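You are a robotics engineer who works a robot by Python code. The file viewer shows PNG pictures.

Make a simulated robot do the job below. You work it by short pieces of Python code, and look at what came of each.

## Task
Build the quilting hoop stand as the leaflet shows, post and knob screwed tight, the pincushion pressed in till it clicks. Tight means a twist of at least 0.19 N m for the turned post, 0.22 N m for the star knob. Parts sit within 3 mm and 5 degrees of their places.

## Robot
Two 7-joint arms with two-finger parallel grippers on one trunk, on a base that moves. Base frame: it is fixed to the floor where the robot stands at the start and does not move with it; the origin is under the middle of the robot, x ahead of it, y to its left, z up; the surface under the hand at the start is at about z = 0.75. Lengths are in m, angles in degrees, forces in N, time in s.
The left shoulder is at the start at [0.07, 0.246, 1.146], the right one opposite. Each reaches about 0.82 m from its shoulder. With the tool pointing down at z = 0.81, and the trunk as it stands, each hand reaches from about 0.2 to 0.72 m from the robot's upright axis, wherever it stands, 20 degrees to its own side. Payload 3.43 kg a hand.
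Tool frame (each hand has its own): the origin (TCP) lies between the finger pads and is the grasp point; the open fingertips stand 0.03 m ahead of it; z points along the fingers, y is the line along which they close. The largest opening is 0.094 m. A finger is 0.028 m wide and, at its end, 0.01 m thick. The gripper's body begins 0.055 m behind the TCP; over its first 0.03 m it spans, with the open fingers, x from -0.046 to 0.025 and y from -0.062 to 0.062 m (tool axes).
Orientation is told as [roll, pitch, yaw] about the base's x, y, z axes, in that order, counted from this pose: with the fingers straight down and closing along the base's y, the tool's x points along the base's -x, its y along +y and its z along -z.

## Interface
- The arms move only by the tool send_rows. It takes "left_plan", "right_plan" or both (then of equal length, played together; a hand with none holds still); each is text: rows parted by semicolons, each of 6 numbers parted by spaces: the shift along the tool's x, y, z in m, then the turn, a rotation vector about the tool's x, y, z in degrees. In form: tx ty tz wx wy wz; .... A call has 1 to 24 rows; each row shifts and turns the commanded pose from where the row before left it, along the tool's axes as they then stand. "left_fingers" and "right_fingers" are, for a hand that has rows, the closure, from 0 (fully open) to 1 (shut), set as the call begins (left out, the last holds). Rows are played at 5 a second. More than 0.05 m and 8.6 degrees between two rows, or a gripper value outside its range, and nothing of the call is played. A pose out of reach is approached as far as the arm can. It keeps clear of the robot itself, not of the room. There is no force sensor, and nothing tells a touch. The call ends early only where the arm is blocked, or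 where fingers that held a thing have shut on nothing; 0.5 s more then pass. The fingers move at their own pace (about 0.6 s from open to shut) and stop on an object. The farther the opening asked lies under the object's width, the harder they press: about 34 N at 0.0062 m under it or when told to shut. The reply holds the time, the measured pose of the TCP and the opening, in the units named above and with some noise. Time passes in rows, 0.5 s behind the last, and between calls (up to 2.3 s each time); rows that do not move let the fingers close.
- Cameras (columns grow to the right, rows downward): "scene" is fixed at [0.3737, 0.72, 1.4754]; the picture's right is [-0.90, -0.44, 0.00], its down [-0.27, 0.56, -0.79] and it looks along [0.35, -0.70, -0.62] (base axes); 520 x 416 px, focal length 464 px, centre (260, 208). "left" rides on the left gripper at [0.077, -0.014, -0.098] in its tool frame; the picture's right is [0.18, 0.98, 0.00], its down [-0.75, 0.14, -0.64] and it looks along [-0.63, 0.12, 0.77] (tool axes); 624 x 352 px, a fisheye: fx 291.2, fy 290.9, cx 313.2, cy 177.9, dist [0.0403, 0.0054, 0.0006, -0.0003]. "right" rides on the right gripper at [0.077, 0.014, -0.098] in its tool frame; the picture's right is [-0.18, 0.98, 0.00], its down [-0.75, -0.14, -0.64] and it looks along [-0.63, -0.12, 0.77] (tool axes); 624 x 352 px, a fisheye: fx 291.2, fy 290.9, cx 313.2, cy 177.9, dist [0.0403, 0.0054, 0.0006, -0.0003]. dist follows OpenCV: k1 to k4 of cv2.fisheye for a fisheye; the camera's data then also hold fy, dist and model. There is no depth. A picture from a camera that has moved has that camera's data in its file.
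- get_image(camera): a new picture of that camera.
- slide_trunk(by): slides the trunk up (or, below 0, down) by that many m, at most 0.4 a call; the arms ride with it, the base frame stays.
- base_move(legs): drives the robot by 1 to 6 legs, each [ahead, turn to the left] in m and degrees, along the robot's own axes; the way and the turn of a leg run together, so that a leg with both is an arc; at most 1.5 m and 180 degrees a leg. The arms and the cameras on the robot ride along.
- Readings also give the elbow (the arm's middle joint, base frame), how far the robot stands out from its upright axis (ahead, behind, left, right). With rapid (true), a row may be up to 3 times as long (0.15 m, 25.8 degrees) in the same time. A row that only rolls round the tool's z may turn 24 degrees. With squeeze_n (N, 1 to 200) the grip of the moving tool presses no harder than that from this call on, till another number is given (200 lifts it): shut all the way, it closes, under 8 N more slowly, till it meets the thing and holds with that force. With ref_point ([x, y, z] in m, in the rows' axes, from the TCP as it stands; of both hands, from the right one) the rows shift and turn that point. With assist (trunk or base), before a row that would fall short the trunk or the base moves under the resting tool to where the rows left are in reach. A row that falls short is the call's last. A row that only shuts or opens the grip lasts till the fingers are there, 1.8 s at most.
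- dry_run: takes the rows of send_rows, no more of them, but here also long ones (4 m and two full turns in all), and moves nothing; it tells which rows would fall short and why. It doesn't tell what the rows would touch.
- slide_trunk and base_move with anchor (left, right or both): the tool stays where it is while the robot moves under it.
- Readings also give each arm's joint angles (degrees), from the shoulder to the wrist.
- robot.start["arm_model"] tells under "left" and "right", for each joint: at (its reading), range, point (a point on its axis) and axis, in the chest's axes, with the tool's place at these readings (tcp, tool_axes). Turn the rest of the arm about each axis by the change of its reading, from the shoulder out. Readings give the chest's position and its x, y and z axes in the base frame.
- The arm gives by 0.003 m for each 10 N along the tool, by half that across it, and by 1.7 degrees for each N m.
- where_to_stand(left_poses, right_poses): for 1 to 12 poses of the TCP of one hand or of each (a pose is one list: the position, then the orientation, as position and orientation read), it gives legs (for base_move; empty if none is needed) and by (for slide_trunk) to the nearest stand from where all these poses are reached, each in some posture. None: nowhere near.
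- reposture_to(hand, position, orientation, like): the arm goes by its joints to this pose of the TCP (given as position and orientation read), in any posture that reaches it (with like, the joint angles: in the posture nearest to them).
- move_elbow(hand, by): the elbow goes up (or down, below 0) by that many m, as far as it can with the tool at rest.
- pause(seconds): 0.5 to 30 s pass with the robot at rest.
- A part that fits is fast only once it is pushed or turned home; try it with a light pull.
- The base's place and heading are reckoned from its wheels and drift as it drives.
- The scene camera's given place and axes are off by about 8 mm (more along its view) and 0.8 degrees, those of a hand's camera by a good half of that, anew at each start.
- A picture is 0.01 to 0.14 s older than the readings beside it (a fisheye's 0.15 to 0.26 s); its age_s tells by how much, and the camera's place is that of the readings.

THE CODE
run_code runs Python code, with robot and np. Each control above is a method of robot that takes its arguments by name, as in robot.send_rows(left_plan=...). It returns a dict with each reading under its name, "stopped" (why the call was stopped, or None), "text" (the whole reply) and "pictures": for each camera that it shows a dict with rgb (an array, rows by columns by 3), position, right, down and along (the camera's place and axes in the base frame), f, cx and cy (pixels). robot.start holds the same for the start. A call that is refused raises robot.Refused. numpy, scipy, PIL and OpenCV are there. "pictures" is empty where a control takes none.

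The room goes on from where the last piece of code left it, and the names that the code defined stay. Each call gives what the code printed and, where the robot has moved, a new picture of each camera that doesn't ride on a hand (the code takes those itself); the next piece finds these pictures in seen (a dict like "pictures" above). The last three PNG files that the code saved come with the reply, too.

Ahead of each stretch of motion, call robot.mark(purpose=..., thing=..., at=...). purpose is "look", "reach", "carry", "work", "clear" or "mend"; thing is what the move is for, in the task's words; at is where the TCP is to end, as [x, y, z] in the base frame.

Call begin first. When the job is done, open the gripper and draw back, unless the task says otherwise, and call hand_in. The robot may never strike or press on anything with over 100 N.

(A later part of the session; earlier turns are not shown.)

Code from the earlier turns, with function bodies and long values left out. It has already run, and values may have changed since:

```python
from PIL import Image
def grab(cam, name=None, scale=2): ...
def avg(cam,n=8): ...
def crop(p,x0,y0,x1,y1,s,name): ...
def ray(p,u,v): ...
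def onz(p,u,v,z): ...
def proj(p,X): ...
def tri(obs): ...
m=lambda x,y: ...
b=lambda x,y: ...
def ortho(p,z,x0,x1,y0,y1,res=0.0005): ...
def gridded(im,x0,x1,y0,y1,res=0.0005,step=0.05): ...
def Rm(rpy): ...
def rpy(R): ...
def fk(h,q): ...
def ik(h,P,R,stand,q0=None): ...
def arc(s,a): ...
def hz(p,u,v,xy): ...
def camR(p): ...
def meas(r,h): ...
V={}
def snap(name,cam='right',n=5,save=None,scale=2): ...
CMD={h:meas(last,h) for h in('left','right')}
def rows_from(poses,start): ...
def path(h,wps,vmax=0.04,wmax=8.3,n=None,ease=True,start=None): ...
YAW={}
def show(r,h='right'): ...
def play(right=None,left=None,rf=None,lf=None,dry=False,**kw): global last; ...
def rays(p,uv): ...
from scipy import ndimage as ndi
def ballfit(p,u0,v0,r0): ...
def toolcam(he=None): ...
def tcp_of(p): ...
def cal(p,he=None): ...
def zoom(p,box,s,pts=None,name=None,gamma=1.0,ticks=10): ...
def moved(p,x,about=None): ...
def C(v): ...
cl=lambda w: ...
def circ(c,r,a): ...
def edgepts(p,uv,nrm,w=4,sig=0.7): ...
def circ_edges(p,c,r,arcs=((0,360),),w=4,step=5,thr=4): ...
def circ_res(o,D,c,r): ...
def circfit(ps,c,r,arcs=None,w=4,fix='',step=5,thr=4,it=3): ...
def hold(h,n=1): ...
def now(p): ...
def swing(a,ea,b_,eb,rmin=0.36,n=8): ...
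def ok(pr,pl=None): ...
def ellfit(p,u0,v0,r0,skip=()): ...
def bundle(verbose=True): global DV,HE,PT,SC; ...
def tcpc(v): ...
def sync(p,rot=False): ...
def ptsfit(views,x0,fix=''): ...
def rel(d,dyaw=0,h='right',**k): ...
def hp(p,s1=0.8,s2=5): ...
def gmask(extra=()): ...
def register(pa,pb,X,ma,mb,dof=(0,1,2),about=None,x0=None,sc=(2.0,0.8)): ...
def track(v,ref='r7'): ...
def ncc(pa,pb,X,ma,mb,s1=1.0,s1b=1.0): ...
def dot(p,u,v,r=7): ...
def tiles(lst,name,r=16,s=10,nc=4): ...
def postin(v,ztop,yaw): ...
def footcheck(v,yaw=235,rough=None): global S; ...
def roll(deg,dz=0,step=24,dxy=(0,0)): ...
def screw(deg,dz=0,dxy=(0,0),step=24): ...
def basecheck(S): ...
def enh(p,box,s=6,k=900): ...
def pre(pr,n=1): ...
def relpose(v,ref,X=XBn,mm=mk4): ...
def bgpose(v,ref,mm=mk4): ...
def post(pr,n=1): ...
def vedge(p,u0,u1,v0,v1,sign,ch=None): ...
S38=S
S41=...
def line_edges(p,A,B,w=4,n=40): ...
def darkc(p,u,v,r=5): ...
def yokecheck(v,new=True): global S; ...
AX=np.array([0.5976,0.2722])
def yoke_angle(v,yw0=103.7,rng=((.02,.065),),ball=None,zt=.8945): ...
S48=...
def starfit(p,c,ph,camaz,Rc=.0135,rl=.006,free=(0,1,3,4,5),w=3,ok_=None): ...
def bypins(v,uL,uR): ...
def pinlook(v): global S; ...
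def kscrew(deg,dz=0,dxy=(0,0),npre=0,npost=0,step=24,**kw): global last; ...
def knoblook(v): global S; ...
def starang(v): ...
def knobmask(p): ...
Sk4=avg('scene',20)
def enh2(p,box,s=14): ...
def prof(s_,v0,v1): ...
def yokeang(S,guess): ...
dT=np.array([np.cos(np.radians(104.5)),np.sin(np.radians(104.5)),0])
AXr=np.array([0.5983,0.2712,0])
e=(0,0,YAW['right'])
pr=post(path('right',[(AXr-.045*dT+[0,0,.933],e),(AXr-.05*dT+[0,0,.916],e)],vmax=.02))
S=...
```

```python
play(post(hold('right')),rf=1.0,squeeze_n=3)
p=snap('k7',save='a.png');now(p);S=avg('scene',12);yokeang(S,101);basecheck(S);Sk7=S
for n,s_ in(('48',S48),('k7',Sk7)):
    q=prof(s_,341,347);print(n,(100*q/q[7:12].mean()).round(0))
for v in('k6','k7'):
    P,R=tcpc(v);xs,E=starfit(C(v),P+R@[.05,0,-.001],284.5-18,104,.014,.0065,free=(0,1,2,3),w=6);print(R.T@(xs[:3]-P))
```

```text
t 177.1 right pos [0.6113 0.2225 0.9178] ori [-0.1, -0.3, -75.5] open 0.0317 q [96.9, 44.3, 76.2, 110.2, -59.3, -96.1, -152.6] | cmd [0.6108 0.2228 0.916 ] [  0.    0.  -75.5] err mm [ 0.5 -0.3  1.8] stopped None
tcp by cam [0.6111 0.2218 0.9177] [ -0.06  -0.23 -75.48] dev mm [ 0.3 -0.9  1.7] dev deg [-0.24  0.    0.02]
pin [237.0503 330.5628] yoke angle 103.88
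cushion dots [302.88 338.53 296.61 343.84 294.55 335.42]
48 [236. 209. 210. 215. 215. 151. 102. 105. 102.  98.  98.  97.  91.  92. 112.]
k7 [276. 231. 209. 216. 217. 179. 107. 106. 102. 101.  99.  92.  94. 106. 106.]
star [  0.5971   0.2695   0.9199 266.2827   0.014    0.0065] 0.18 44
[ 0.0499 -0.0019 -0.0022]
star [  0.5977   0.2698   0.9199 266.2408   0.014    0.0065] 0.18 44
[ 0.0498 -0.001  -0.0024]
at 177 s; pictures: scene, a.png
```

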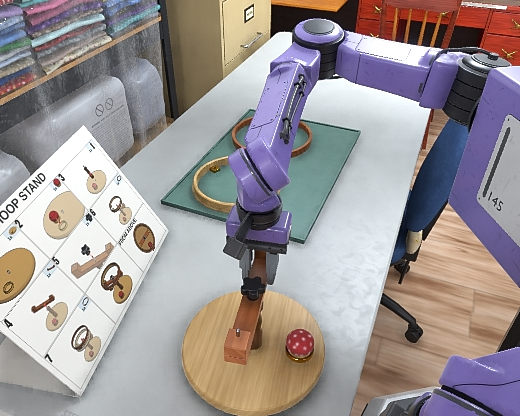

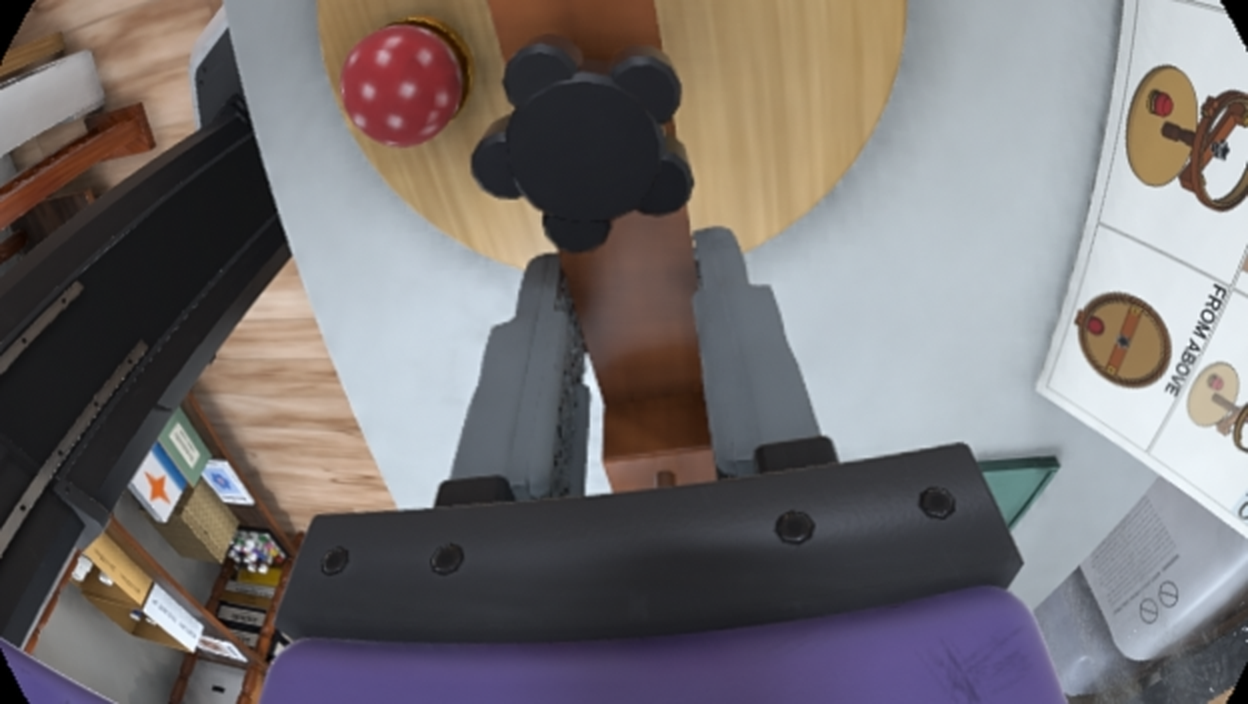

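```python
robot.mark(purpose='reach',thing='star knob',at=[0.597,0.270,0.936])
e=(0,0,YAW['right']);PK=np.array([0.5968,0.2703,0.9355])
pr=post(pre(path('right',[(CMD['right'][0]+.005*dT+[0,0,.018],e),(PK,e)],vmax=.02)))
play(pr,rf=cl(0.056),squeeze_n=200)
p=snap('k8');now(p);P,R=tcpc('k8');yw=rpy(R)[2]
xs,E=starfit(C('k8'),P+R@[-.001,0.001,.0172],yw-18,yw+180,.014,.0065,free=(0,1,2,3),w=6,ok_=lambda u,v:v>160 and 280<u<360);o=R.T@(xs[:3]-P);print(o,xs[3]-yw)
if abs(o[0])<.003 and abs(o[1]-.0009)<.0015:
    robot.mark(purpose='work',thing='star knob',at=[0.597,0.271,0.935])
    kscrew(60,dz=-.001,npre=1,step=22.1,right_fingers=1.0,squeeze_n=12)
    play(post(rel([0.0003,0,0],-18,wmax=4.6,ease=False),2))
    knoblook('k9');print(starang('k9'));yokeang(S,103)
```

```text
t 179.1 right pos [0.598  0.2731 0.9388] ori [-0.1, -0.3, -75.5] open 0.0559 q [99.3, 34.3, 76.6, 102.5, -54.6, -97.0, -150.6] | cmd [0.5968 0.2703 0.9355] [  0.    0.  -75.5] err mm [1.2 2.8 3.3] stopped None
tcp by cam [0.5975 0.2725 0.937 ] [ -0.07  -0.23 -75.63] dev mm [0.7 2.2 1.5] dev deg [-0.24  0.01 -0.13]
star [  0.5984   0.2712   0.9194 -94.053    0.014    0.0065] 0.13 35
[-0.0014  0.0005  0.0177] -18.424708471052483
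t 182.0 right pos [0.5975 0.2742 0.9368] ori [0.0, -0.2, -135.6] open 0.0373 q [107.4, 32.0, 67.3, 102.3, -51.9, -88.5, -95.2] | cmd [0.5975 0.2715 0.9345] [   0.     0.  -135.5] err mm [-0.   2.7  2.3] stopped None
t 183.3 right pos [0.5974 0.2737 0.9364] ori [0.0, -0.3, -153.1] open 0.0378 q [109.6, 31.2, 64.6, 102.3, -50.9, -86.0, -79.2] | cmd [0.5978 0.2715 0.9345] [   0.     0.  -153.5] err mm [-0.4  2.2  1.9] stopped None
tcp by cam [0.5973 0.2721 0.9368] [   0.01   -0.22 -153.15] dev mm [-0.6  0.6  2.3] dev deg [-0.1   0.19  0.35]
cushion dots [302.9  338.51 296.6  343.75 294.58 335.38]
yoke pin [237.0236 331.0444]
star [   0.5963    0.2711    0.9196 -167.185     0.014     0.0065] 0.12 23
3.9649796522861323
pin [237.0236 331.0444] yoke angle 103.98
at 183 s; pictures: scene, a.png
```

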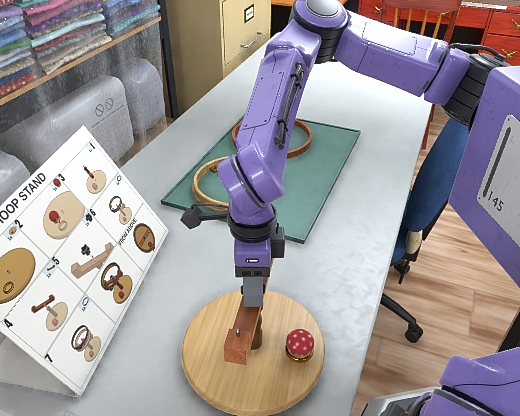

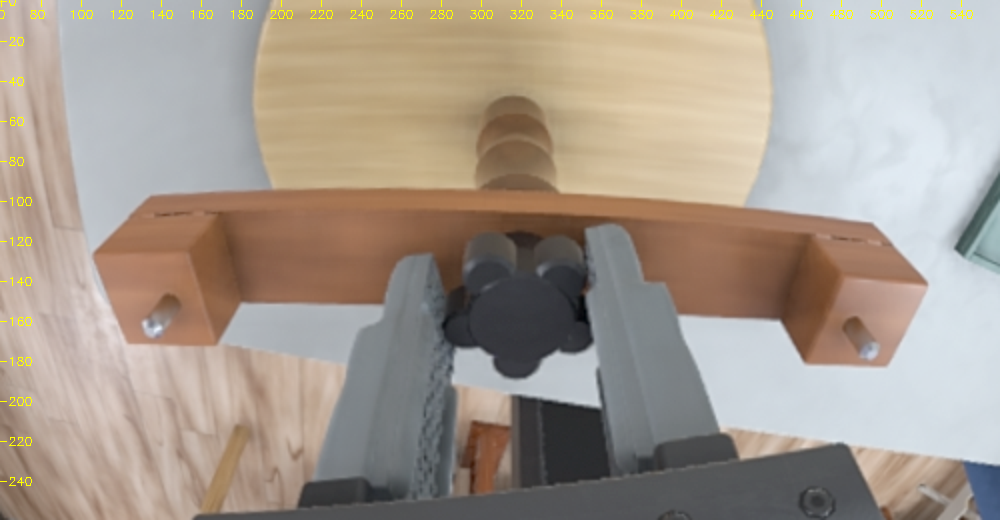

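```python
play(post(rel([0,0,0],-4,wmax=2.1,ease=False),2))
knoblook('k10');print(starang('k10'));yokeang(S,103)
```

```text
t 184.2 right pos [0.5973 0.2728 0.9375] ori [0.0, 0.1, -157.0] open 0.0381 q [110.3, 31.1, 63.7, 102.6, -51.1, -85.0, -75.6] | cmd [0.5978 0.2715 0.9345] [   0.     0.  -157.5] err mm [-0.5  1.3  3. ] stopped None
tcp by cam [0.5978 0.2716 0.9373] [  -0.14    0.13 -157.1 ] dev mm [-0.   0.1  2.8] dev deg [ 0.18 -0.07  0.4 ]
cushion dots [302.89 338.51 296.61 343.74 294.57 335.39]
yoke pin [237.0228 330.922 ]
star [   0.5964    0.2708    0.9201 -167.1245    0.014     0.0065] 0.13 25
7.9708738587567325
pin [237.0228 330.922 ] yoke angle 103.95
at 184 s; pictures: scene, a.png
```

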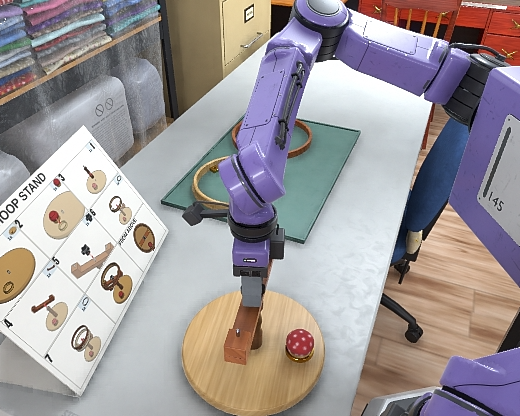

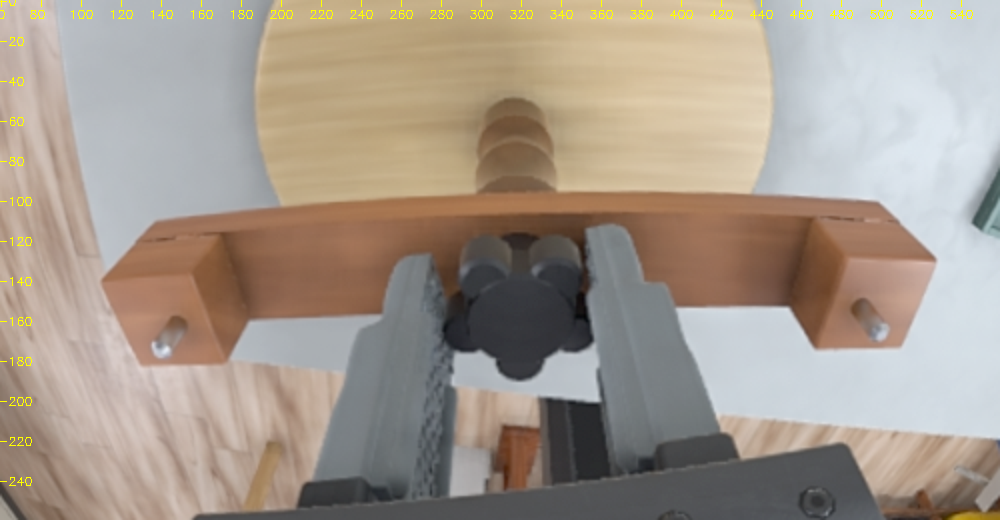

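```python
play(post(pre(rel([0,0,0],-2.5,wmax=1.3,ease=False),3),2),rf=1.0,squeeze_n=17)
knoblook('k11');print(starang('k11'));yokeang(S,103)
```

```text
t 185.7 right pos [0.5973 0.2728 0.9375] ori [-0.2, 0.1, -159.1] open 0.038 q [109.8, 31.3, 64.2, 102.6, -51.5, -85.4, -73.2] | cmd [0.5978 0.2715 0.9345] [   0.    0. -160.] err mm [-0.5  1.3  3. ] stopped None
tcp by cam [0.5993 0.2703 0.9368] [  -0.15    0.21 -159.06] dev mm [ 1.5 -1.2  2.3] dev deg [ 0.21 -0.15  0.94]
cushion dots [302.89 338.51 296.6  343.74 294.57 335.4 ]
yoke pin [237.0338 331.0162]
star [   0.5979    0.2696    0.9195 -168.9432    0.014     0.0065] 0.11 25
8.116500241732922
pin [237.0338 331.0162] yoke angle 103.98
at 186 s; pictures: scene, a.png
```

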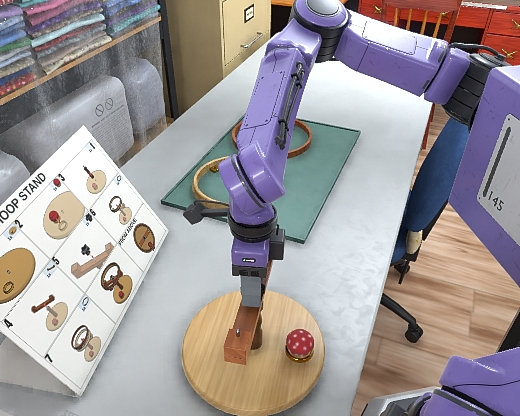

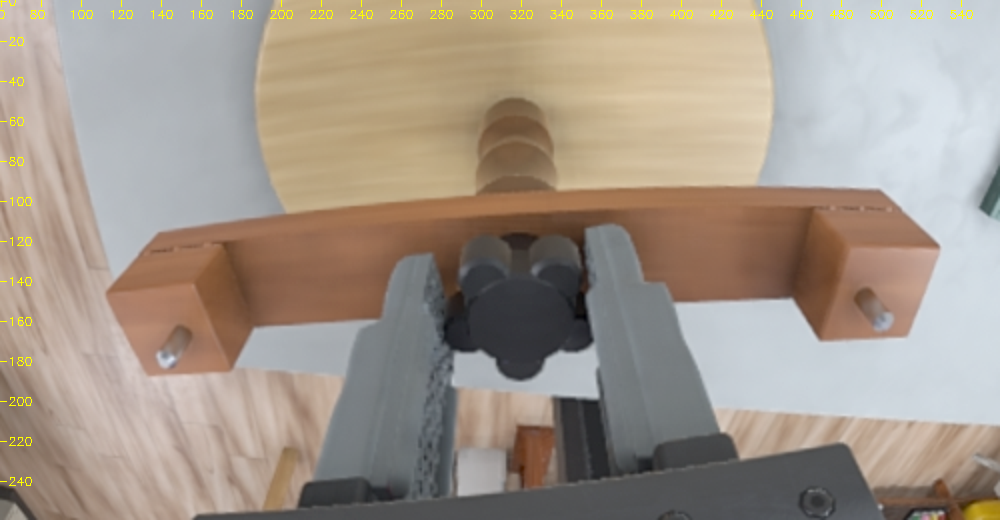

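```python
SS=dict(SC,rgb=S48['rgb']);S0c=dict(SC,rgb=V['s']['rgb'])
tf=onz(C('r1'),270.7,103.7,.7622);tn=onz(C('r1'),377.9,17.2,.7622);print(tf,tn,(tf+tn)/2,np.linalg.norm(tf-tn),np.degrees(np.arctan2(*(tn-tf)[1::-1])))
bb=(0.72,1.04,-0.56,0.0)
ims=[gridded(ortho(c_,.781,*bb,.00075),*bb,.00075,.02)[:,:746] for c_ in(C('r1'),C('r48'),C('r51'),SS)]
Image.fromarray(np.vstack([np.hstack(ims[:2]),np.hstack(ims[2:])])).save('a.png')
```

```text
[ 0.9457 -0.1894  0.7622] [ 0.7704 -0.1197  0.7622] [ 0.858  -0.1546  0.7622] 0.18866865470637317 158.3189741832308
at 186 s; pictures: a.png
```

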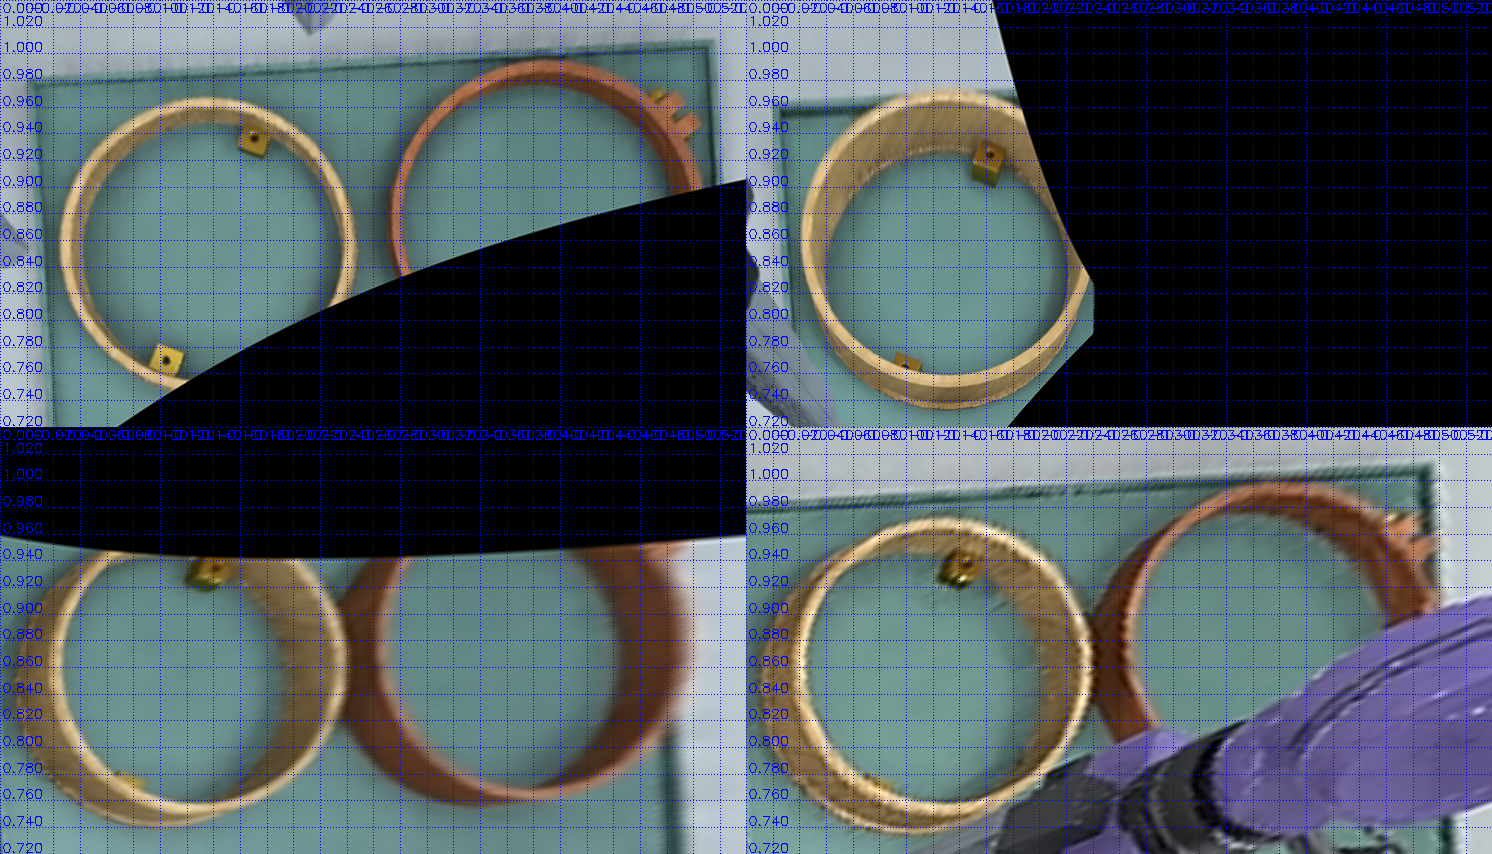

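```python
print('outer top');xo,E1=circfit([C('r48'),C('r51'),SS],[.863,-.150,.781],.111,arcs=[((-20,80),),((235,300),),((230,350),)],w=3)
print('inner top');xi,E2=circfit([C('r48'),C('r51'),SS],[.863,-.150,.781],.103,arcs=[((115,260),),((50,170),),((40,180),)],w=3)
print('flange');xfl,E3=circfit([C('r48'),C('r51'),SS],[.863,-.150,.757],.115,arcs=[((130,235),),((70,150),),((50,170),)],w=3,fix='z')
zoom(V['r48'],(0,5,200,245),5,np.r_[E1[0],E2[0],E3[0]],'a.png',ticks=20)
print(tri([(C('r48'),22.5,156.7),(C('r51'),618,136.5),(SS,*darkc(S48,214.5,167.5,2))]))
tc=toolcam()
for sy in(-1,1):
    for ph in(-45,-35,30,40,50):
        t=np.radians(ph);c_=np.array([0,sy*.107,.032]);d=np.array([np.sin(t),-sy*np.cos(t),0])*.094
        print(sy,ph,proj(tc,[c_+d,c_-d,c_]).round(0).tolist())
zoom(V['r48'],(130,95,200,165),12,name='b.png')
```

```text
outer top
circle [ 0.8611 -0.1492  0.7844  0.1048] n 51 med 0.11
inner top
circle [ 0.8635 -0.1511  0.7794  0.1033] n 81 med 0.24
flange
circle [ 0.8658 -0.152   0.757   0.1158] n 58 med 0.46
(array([ 0.943 , -0.1838,  0.7693]), [0.0018, 0.005, 0.005])
-1 -45 [[277.0, 229.0], [33.0, 106.0], [150.0, 170.0]]
-1 -35 [[287.0, 215.0], [35.0, 126.0], [150.0, 170.0]]
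-1 30 [[247.0, 66.0], [106.0, 227.0], [150.0, 170.0]]
-1 40 [[219.0, 44.0], [122.0, 237.0], [150.0, 170.0]]
-1 50 [[189.0, 28.0], [139.0, 245.0], [150.0, 170.0]]
1 -45 [[394.0, 214.0], [610.0, 5.0], [504.0, 116.0]]
1 -35 [[378.0, 203.0], [617.0, 28.0], [504.0, 116.0]]
1 30 [[357.0, 46.0], [579.0, 164.0], [504.0, 116.0]]
1 40 [[374.0, 14.0], [564.0, 179.0], [504.0, 116.0]]
1 50 [[398.0, -15.0], [548.0, 192.0], [504.0, 116.0]]
at 186 s; pictures: a.png, b.png
```

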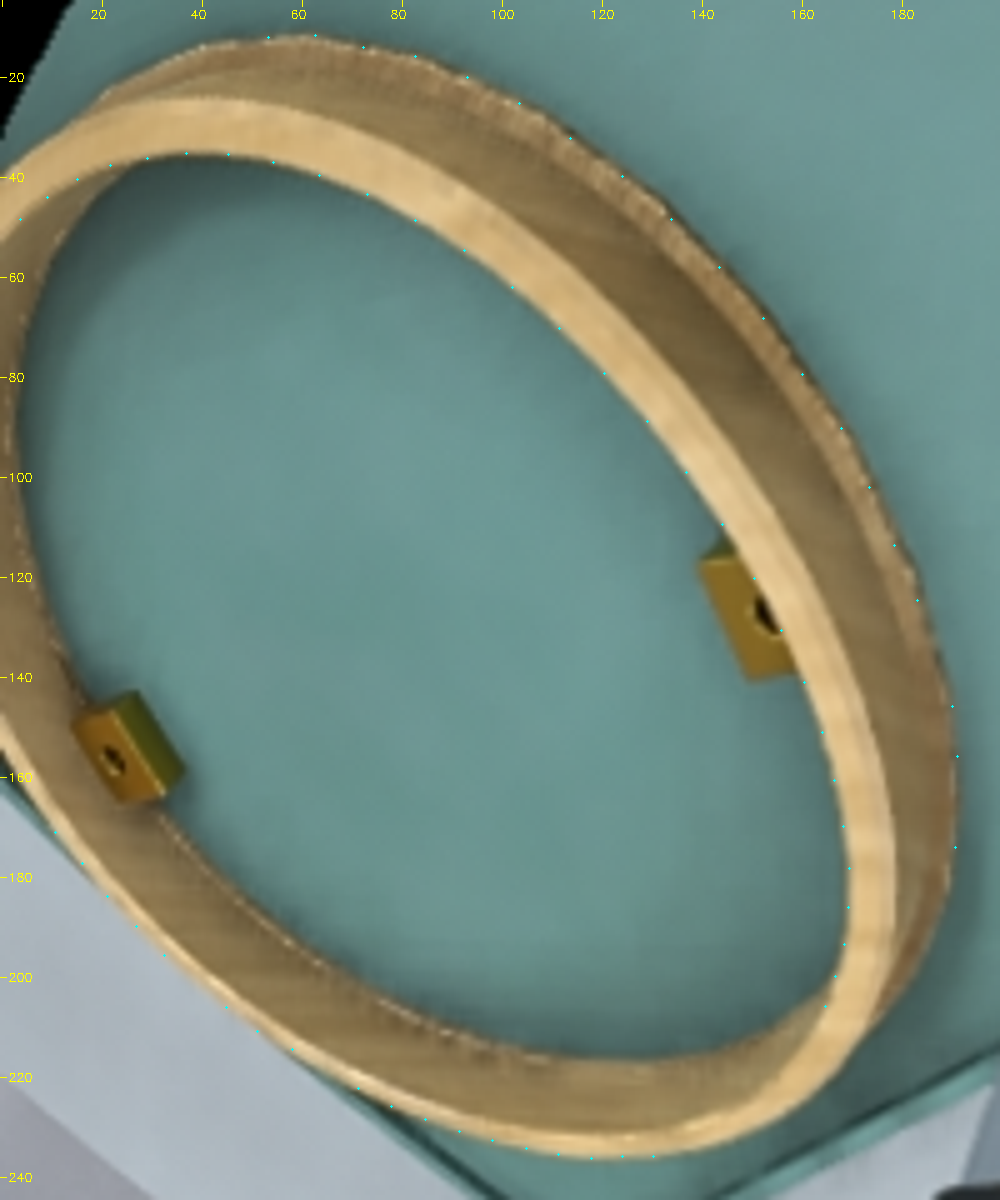

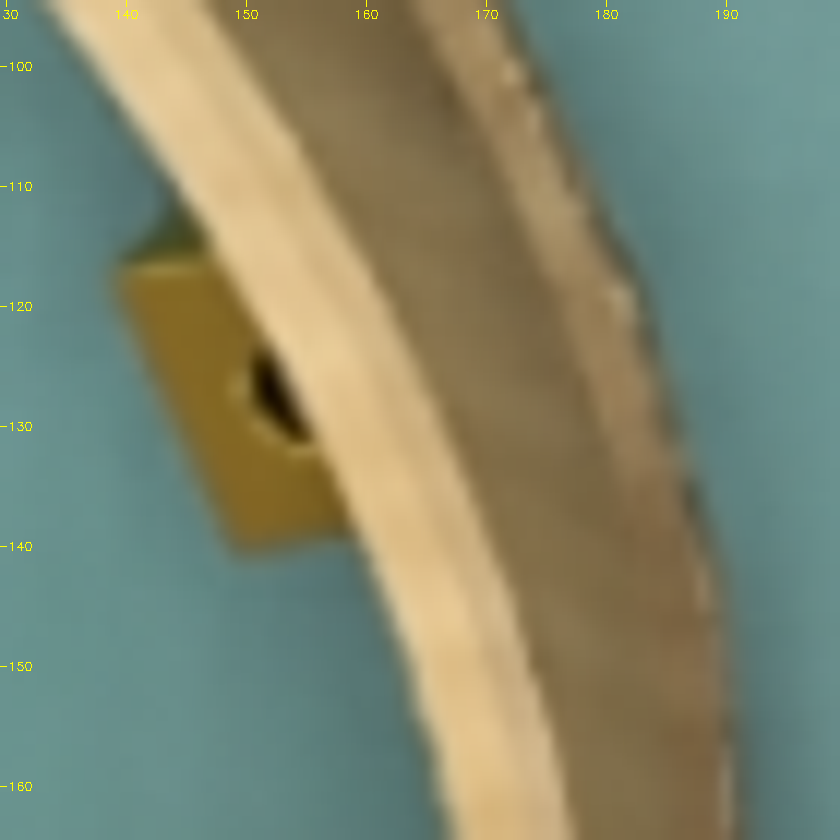

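```python
robot.mark(purpose='clear',thing='star knob',at=[0.598,0.271,1.0])
play(hold('right'),rf=cl(0.056),squeeze_n=200)
p=snap('k12');now(p)
P0=CMD['right'][0].copy();print(YAW)
HC=np.array([0.864,-0.151]);al=191.3;G=HC+.107*np.array([np.cos(np.radians(al)),np.sin(np.radians(al))])
w=[(P0+[0,0,.06],(0,0,165)),((0.70,0.12,0.985),(0,0,70)),((*G,0.89),(0,0,-65)),((*G,0.85),(0,0,al-270))]
pr=post(path('right',w,vmax=.04))
if ok(pr):
    robot.mark(purpose='reach',thing='inner hoop',at=[*G,0.792])
    play(pr);p=snap('h1',save='a.png');now(p)
    Sh1=avg('scene',10);yokeang(Sh1,103);basecheck(Sh1)
```

```text
t 186.3 right pos [0.599  0.2727 0.9363] ori [0.1, 0.1, -160.1] open 0.056 q [110.0, 31.1, 63.9, 102.6, -51.4, -85.3, -72.4] | cmd [0.5978 0.2715 0.9345] [   0.    0. -160.] err mm [1.2 1.2 1.8] stopped None
tcp by cam [0.598  0.2721 0.9358] [  -0.01    0.09 -159.96] dev mm [0.2 0.6 1.3] dev deg [ 0.04 -0.08  0.04]
{'right': np.float64(200.0), 'left': np.float64(-10.0)}
36 every row is in reach
t 194.6 right pos [ 0.759  -0.1712  0.8529] ori [0.1, -0.1, -78.8] open 0.056 q [152.3, 37.8, -37.0, 108.9, -11.5, -31.8, 91.7] | cmd [ 0.7591 -0.172   0.85  ] [  0.    0.  -78.7] err mm [-0.1  0.8  2.9] stopped None
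tcp by cam [ 0.7598 -0.1712  0.8523] [  0.05   0.02 -78.88] dev mm [0.7 0.8 2.3] dev deg [ 0.03 -0.04 -0.18]
pin [237.3406 330.0854] yoke angle 104.0
cushion dots [302.89 338.52 296.62 343.74 294.58 335.39]
at 195 s; pictures: scene, a.png
```

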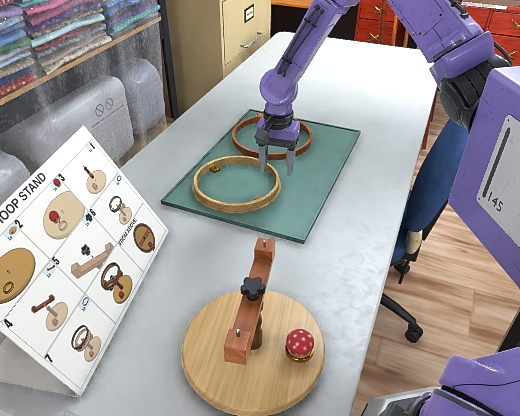

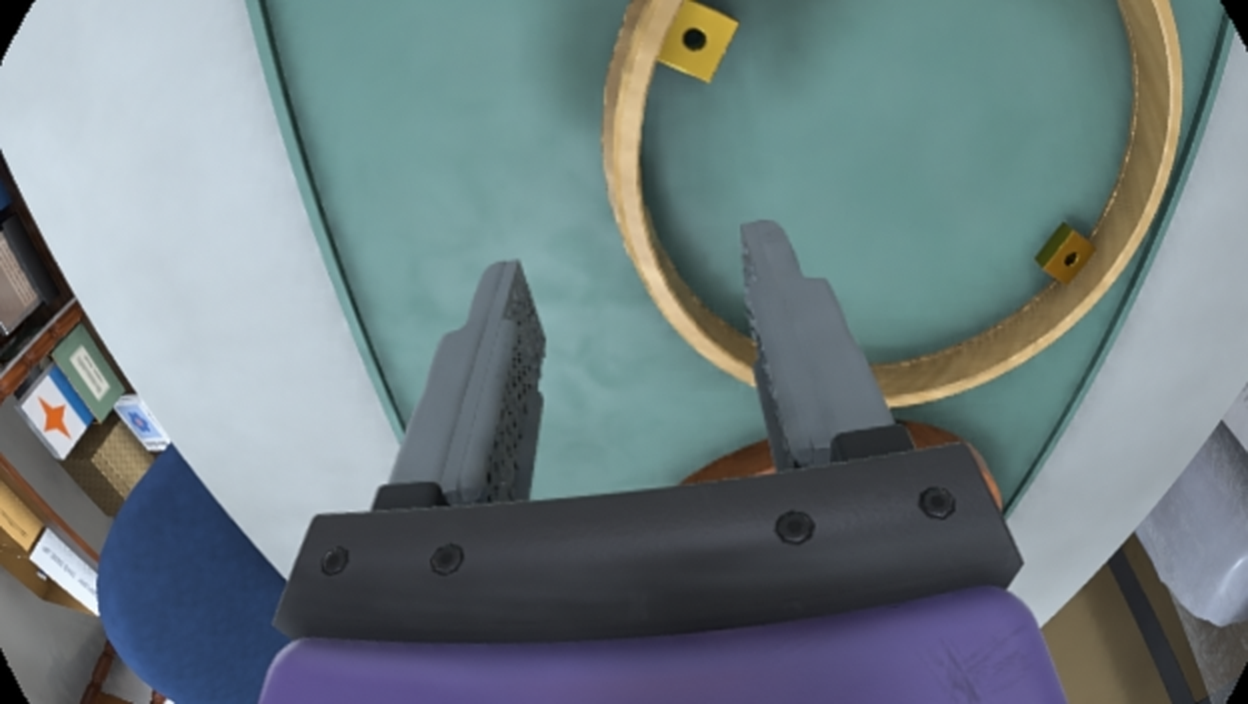

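```python
c=C('h1');P,R=tcpc('h1');SSh=dict(SC,rgb=Sh1['rgb'])
u1=darkc(V['h1'],346.8,19.3,8);u2=darkc(V['h1'],535.3,129,4);print(u1,u2)
print(tri([(c,*u2),(C('r48'),22.5,156.7)]),tri([(c,*u1),(C('r48'),153.8,126.7)]))
for z in(.763,.765,.767):
    t1,t2=onz(c,*u1,z),onz(c,*u2,z);print(t1,t2,(t1+t2)/2,np.linalg.norm(t1-t2),np.degrees(np.arctan2(*(t1-t2)[1::-1])))
xo,E1=circfit([c,C('r48')],[.864,-.151,.780],.111,arcs=[((215,245),(285,380)),((-20,80),)],w=3)
xo,E1=circfit([c],[.864,-.151,.780],.111,arcs=[((215,245),(285,380))],w=3,fix='z')
xi,E2=circfit([c],xo[:3],.103,arcs=[((165,200),)],w=3,fix='xyz')
zoom(V['h1'],(280,0,610,215),4,np.r_[E1[0],E2[0],[u1,u2]],'a.png',ticks=20)
```

```text
[346.6339  19.2278] [534.694  129.1201]
(array([ 0.9472, -0.1848,  0.7683]), [0.0006, 0.0006]) (array([ 0.7769, -0.1168,  0.7661]), [0.0001, 0.0001])
[ 0.7772 -0.1171  0.763 ] [ 0.9521 -0.187   0.763 ] [ 0.8646 -0.152   0.763 ] 0.18841748276158865 158.22487242105404
[ 0.7769 -0.1168  0.765 ] [ 0.95   -0.1859  0.765 ] [ 0.8635 -0.1514  0.765 ] 0.18641605308671855 158.22487242105404
[ 0.7767 -0.1165  0.767 ] [ 0.948  -0.1849  0.767 ] [ 0.8623 -0.1507  0.767 ] 0.1844146234118483 158.22487242105404
circle [ 0.8609 -0.1497  0.7827  0.1078] n 40 med 0.09
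circle [ 0.8625 -0.1504  0.78    0.1097] n 25 med 0.09
circle [ 0.8625 -0.1504  0.78    0.1024] n 7 med 0.35
at 195 s; pictures: a.png
```

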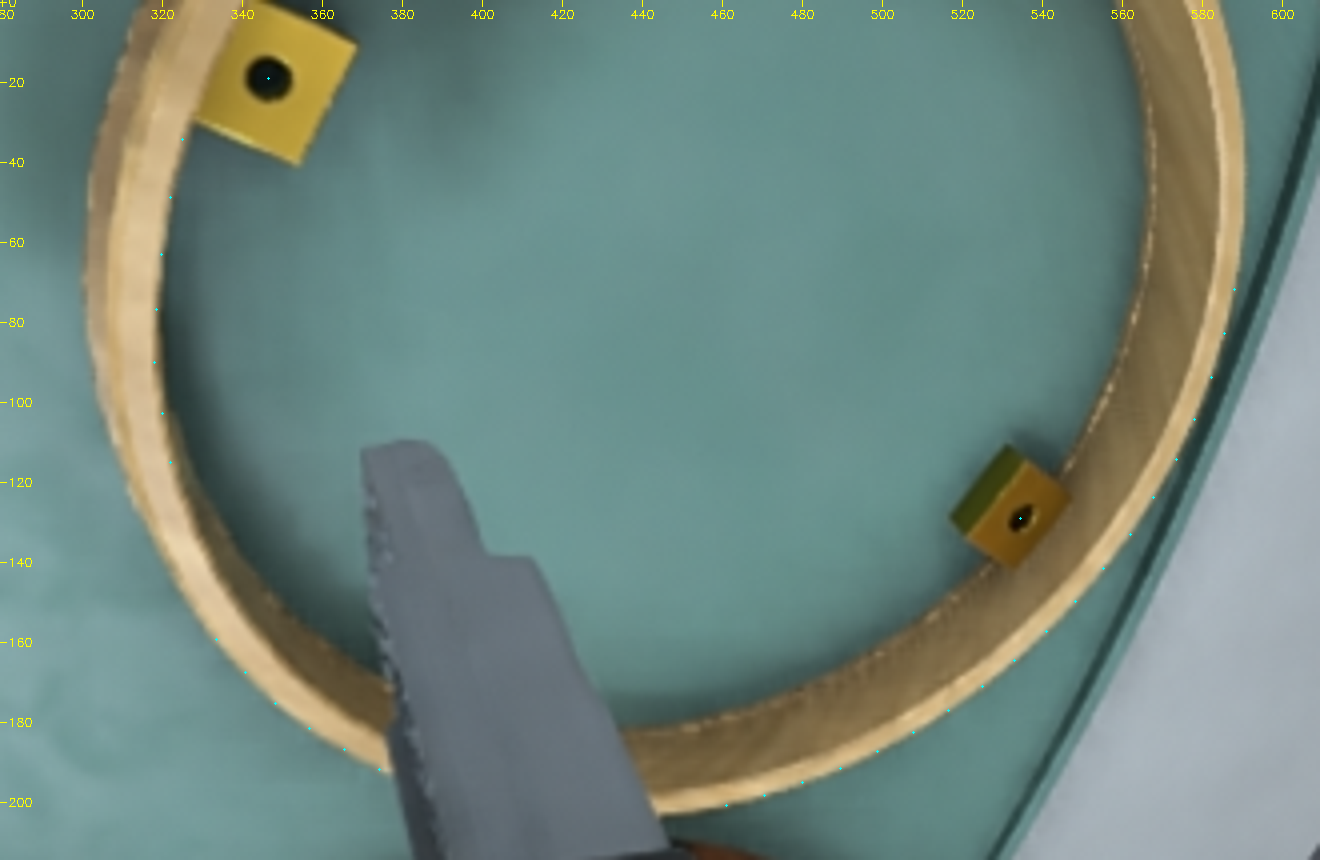

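```python
sync(V['h1'])
robot.mark(purpose='reach',thing='inner hoop',at=[0.7595,-0.1717,0.793])
play(post(path('right',[((0.7597,-0.1717,0.793),(0,0,-78.7))],vmax=.02)),rf=cl(0.03))
p=snap('h2');now(p)
play(post(hold('right')),rf=1.0,squeeze_n=200)
p=snap('h3',save='a.png');now(p)
for v in('h2','h3'):
    c=C(v);ua=darkc(V[v],*proj(c,[.7769,-.1168,.7655]),11);ub=darkc(V[v],*proj(c,[.9495,-.1857,.7655]),4);print(v,ua,ub,onz(c,*ua,.7655),onz(c,*ub,.7655))
```

```text
t 195.8 right pos [ 0.7607 -0.1734  0.792 ] ori [0.0, -0.1, -78.8] open 0.0301 q [140.1, 43.3, -30.9, 103.6, -13.1, -25.1, 89.9] | cmd [ 0.7597 -0.1717  0.793 ] [  0.    0.  -78.7] err mm [ 1.  -1.7 -1. ] stopped None
tcp by cam [ 0.7625 -0.1735  0.7912] [  0.01  -0.11 -78.71] dev mm [ 2.8 -1.8 -1.8] dev deg [-0.1  -0.03 -0.01]
t 196.6 right pos [ 0.7618 -0.1735  0.7915] ori [-0.2, -0.1, -78.7] open 0.0084 q [140.2, 43.3, -30.9, 103.6, -13.1, -25.2, 89.9] | cmd [ 0.7597 -0.1717  0.793 ] [  0.    0.  -78.7] err mm [ 2.1 -1.8 -1.5] stopped None
tcp by cam [ 0.7607 -0.1733  0.7909] [ -0.14   0.07 -78.88] dev mm [ 1.  -1.6 -2.1] dev deg [ 0.05  0.15 -0.18]
h2 [357.0712  37.0906] [573.9   170.193] [ 0.7774 -0.1169  0.7655] [ 0.9463 -0.1845  0.7655]
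h3 [363.839   39.3205] [577.176  173.4078] [ 0.7785 -0.1174  0.7655] [ 0.9491 -0.1869  0.7655]
at 197 s; pictures: scene, a.png
```

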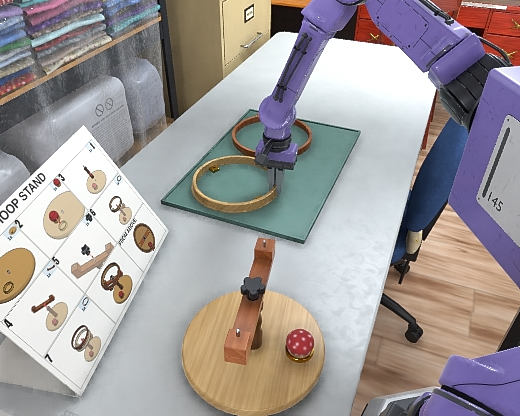

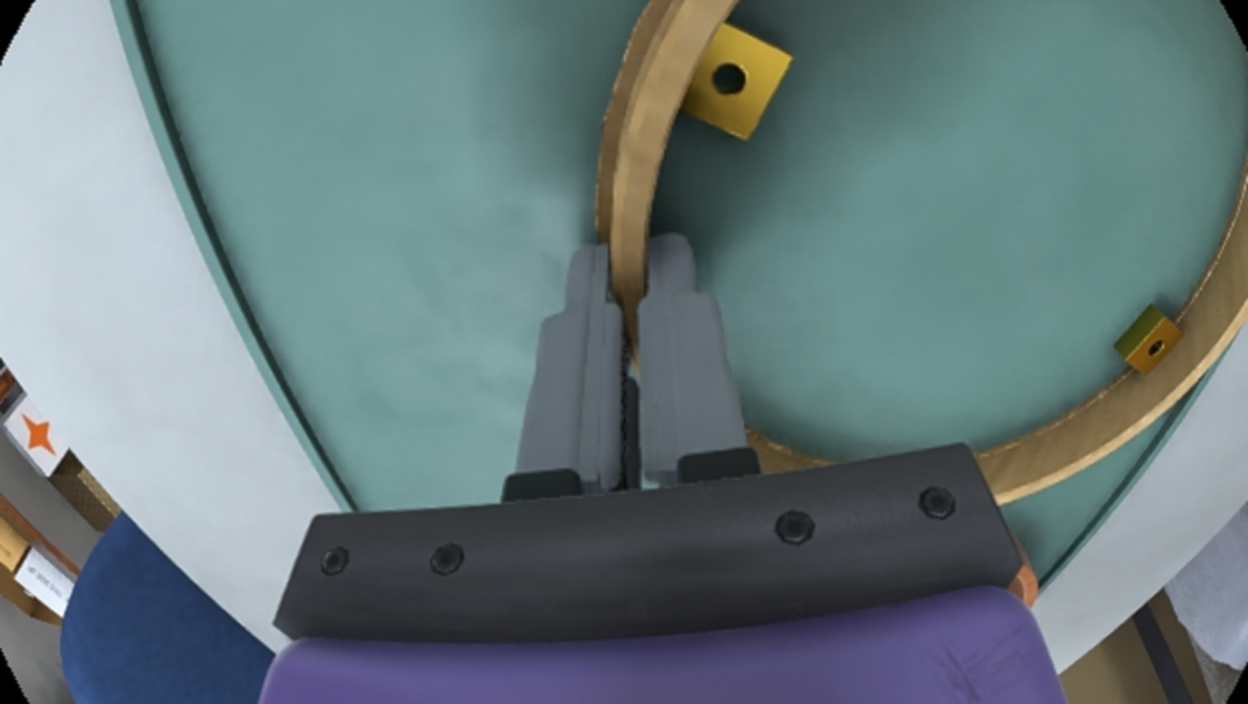

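```python
P,R=tcpc('h3');c=C('h3');TN=R.T@(onz(c,363.8,39.3,.7645)-P);TF=R.T@(onz(c,577.7,173.4,.7645)-P);TC=(TN+TF)/2;print(TN,TF,TC,np.linalg.norm(TN-TF))
dw=R@(TF-TN);yaw_t=rpy(R)[2]+(104.0-np.degrees(np.arctan2(dw[1],dw[0])));print(yaw_t)
sync(V['h3'])
def hw(cxy,z,yaw,TC_): 
    o=Rm((0,0,yaw))@TC_;return ((cxy[0]-o[0],cxy[1]-o[1],z),(0,0,yaw))
C0=(P+R@TC)[:2];C1=np.array([0.598,0.2712])
w=[hw(C0,0.85,-78.7,TC)]+[hw(C0+(C1-C0)*t,z,-78.7+(yaw_t+78.7)*t,TC) for t,z in((.12,.93),(.25,.985),(.4,1.015),(.6,1.02),(.8,1.02),(1,1.005))]
pr=post(path('right',w,vmax=.032,wmax=7.5),2)
if ok(pr):
    robot.mark(purpose='carry',thing='inner hoop',at=[*w[-1][0][:2],0.953])
    play(pr);p=snap('h4',save='a.png');now(p)
    S=avg('scene',10);zoom(S,(150,170,350,380),6,name='s.png',ticks=20)
```

```text
[0.0511 0.0285 0.0264] [-0.0509  0.1843  0.0259] [0.0001 0.1064 0.0262] 0.18621254067459359
47.18419757906119
23 every row is in reach
t 201.4 right pos [0.6743 0.2021 1.0061] ori [-0.2, -0.1, 47.2] open 0.0084 q [152.7, 1.4, 9.0, 103.6, 8.3, -58.2, 18.0] | cmd [0.6761 0.199  1.005 ] [ 0.   0.  47.2] err mm [-1.8  3.1  1.1] stopped None
tcp by cam [0.6729 0.2019 1.0046] [-0.2   0.12 47.14] dev mm [-3.2  3.  -0.4] dev deg [-0.23 -0.06 -0.04]
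at 201 s; pictures: scene, a.png, s.png
```

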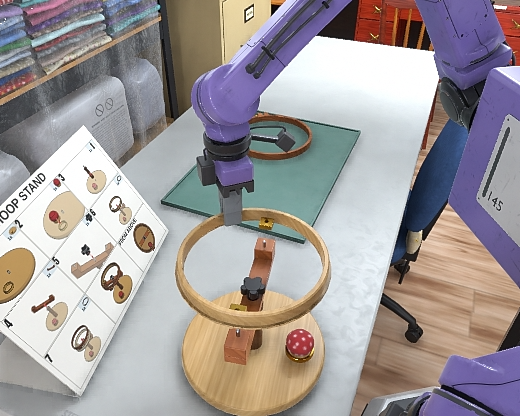

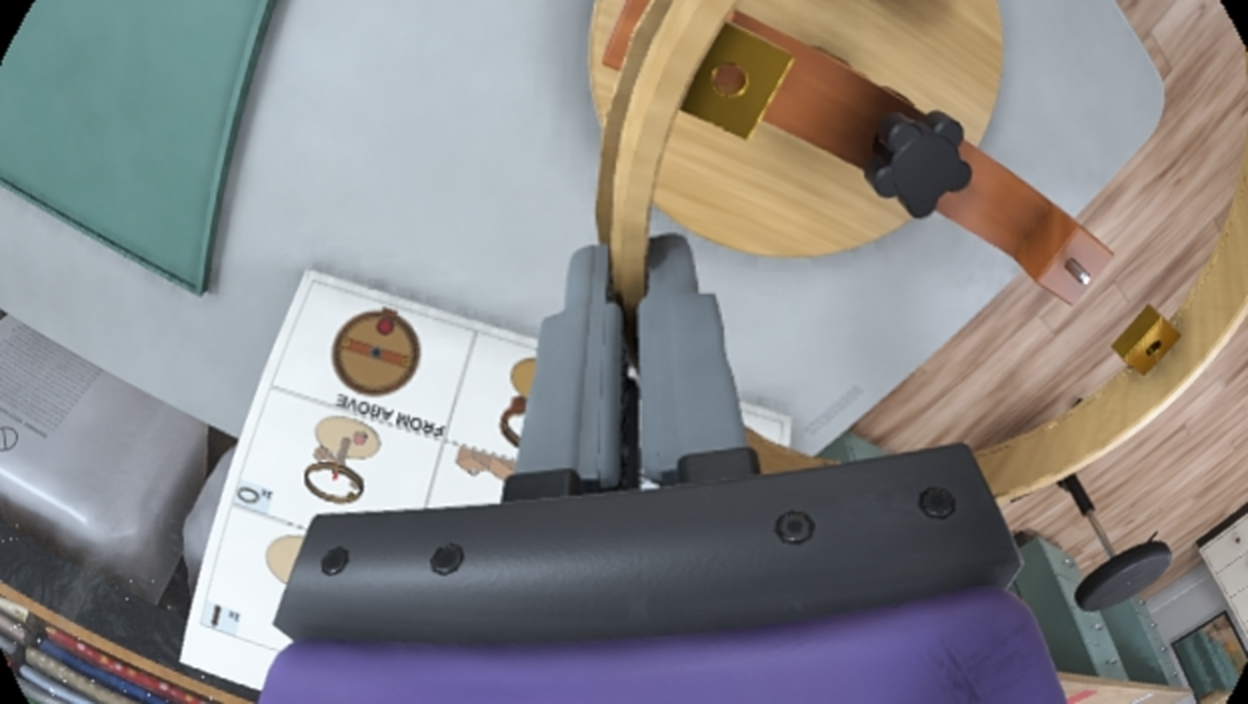

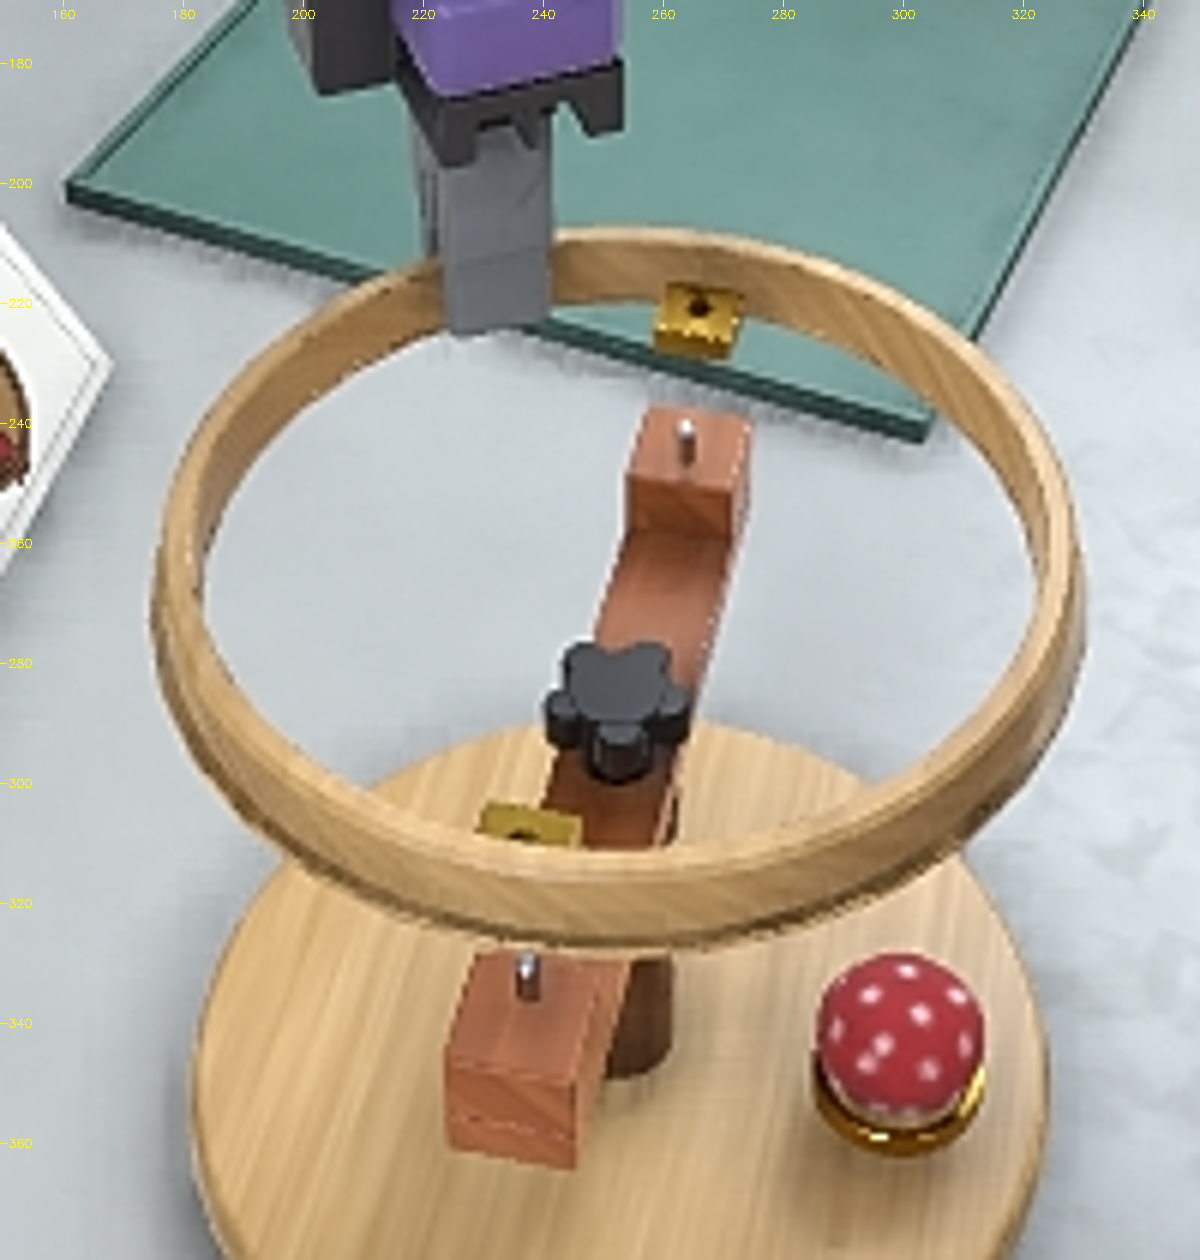

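```python
tiles([('h4',364,39.3),('h4',576.5,173),('h4',541.5,138.5),('h3',577.7,173.4),(S,265.8,220.7),(S,263.6,241.5),(S,236.2,309.5),(S,237.4,330.3),('k11',142.5,178),('k11',501.5,159.5),('k12',144,180),('k12',501.5,157)],'a.png',r=14,s=13)
```

```text
at 201 s; pictures: a.png
```

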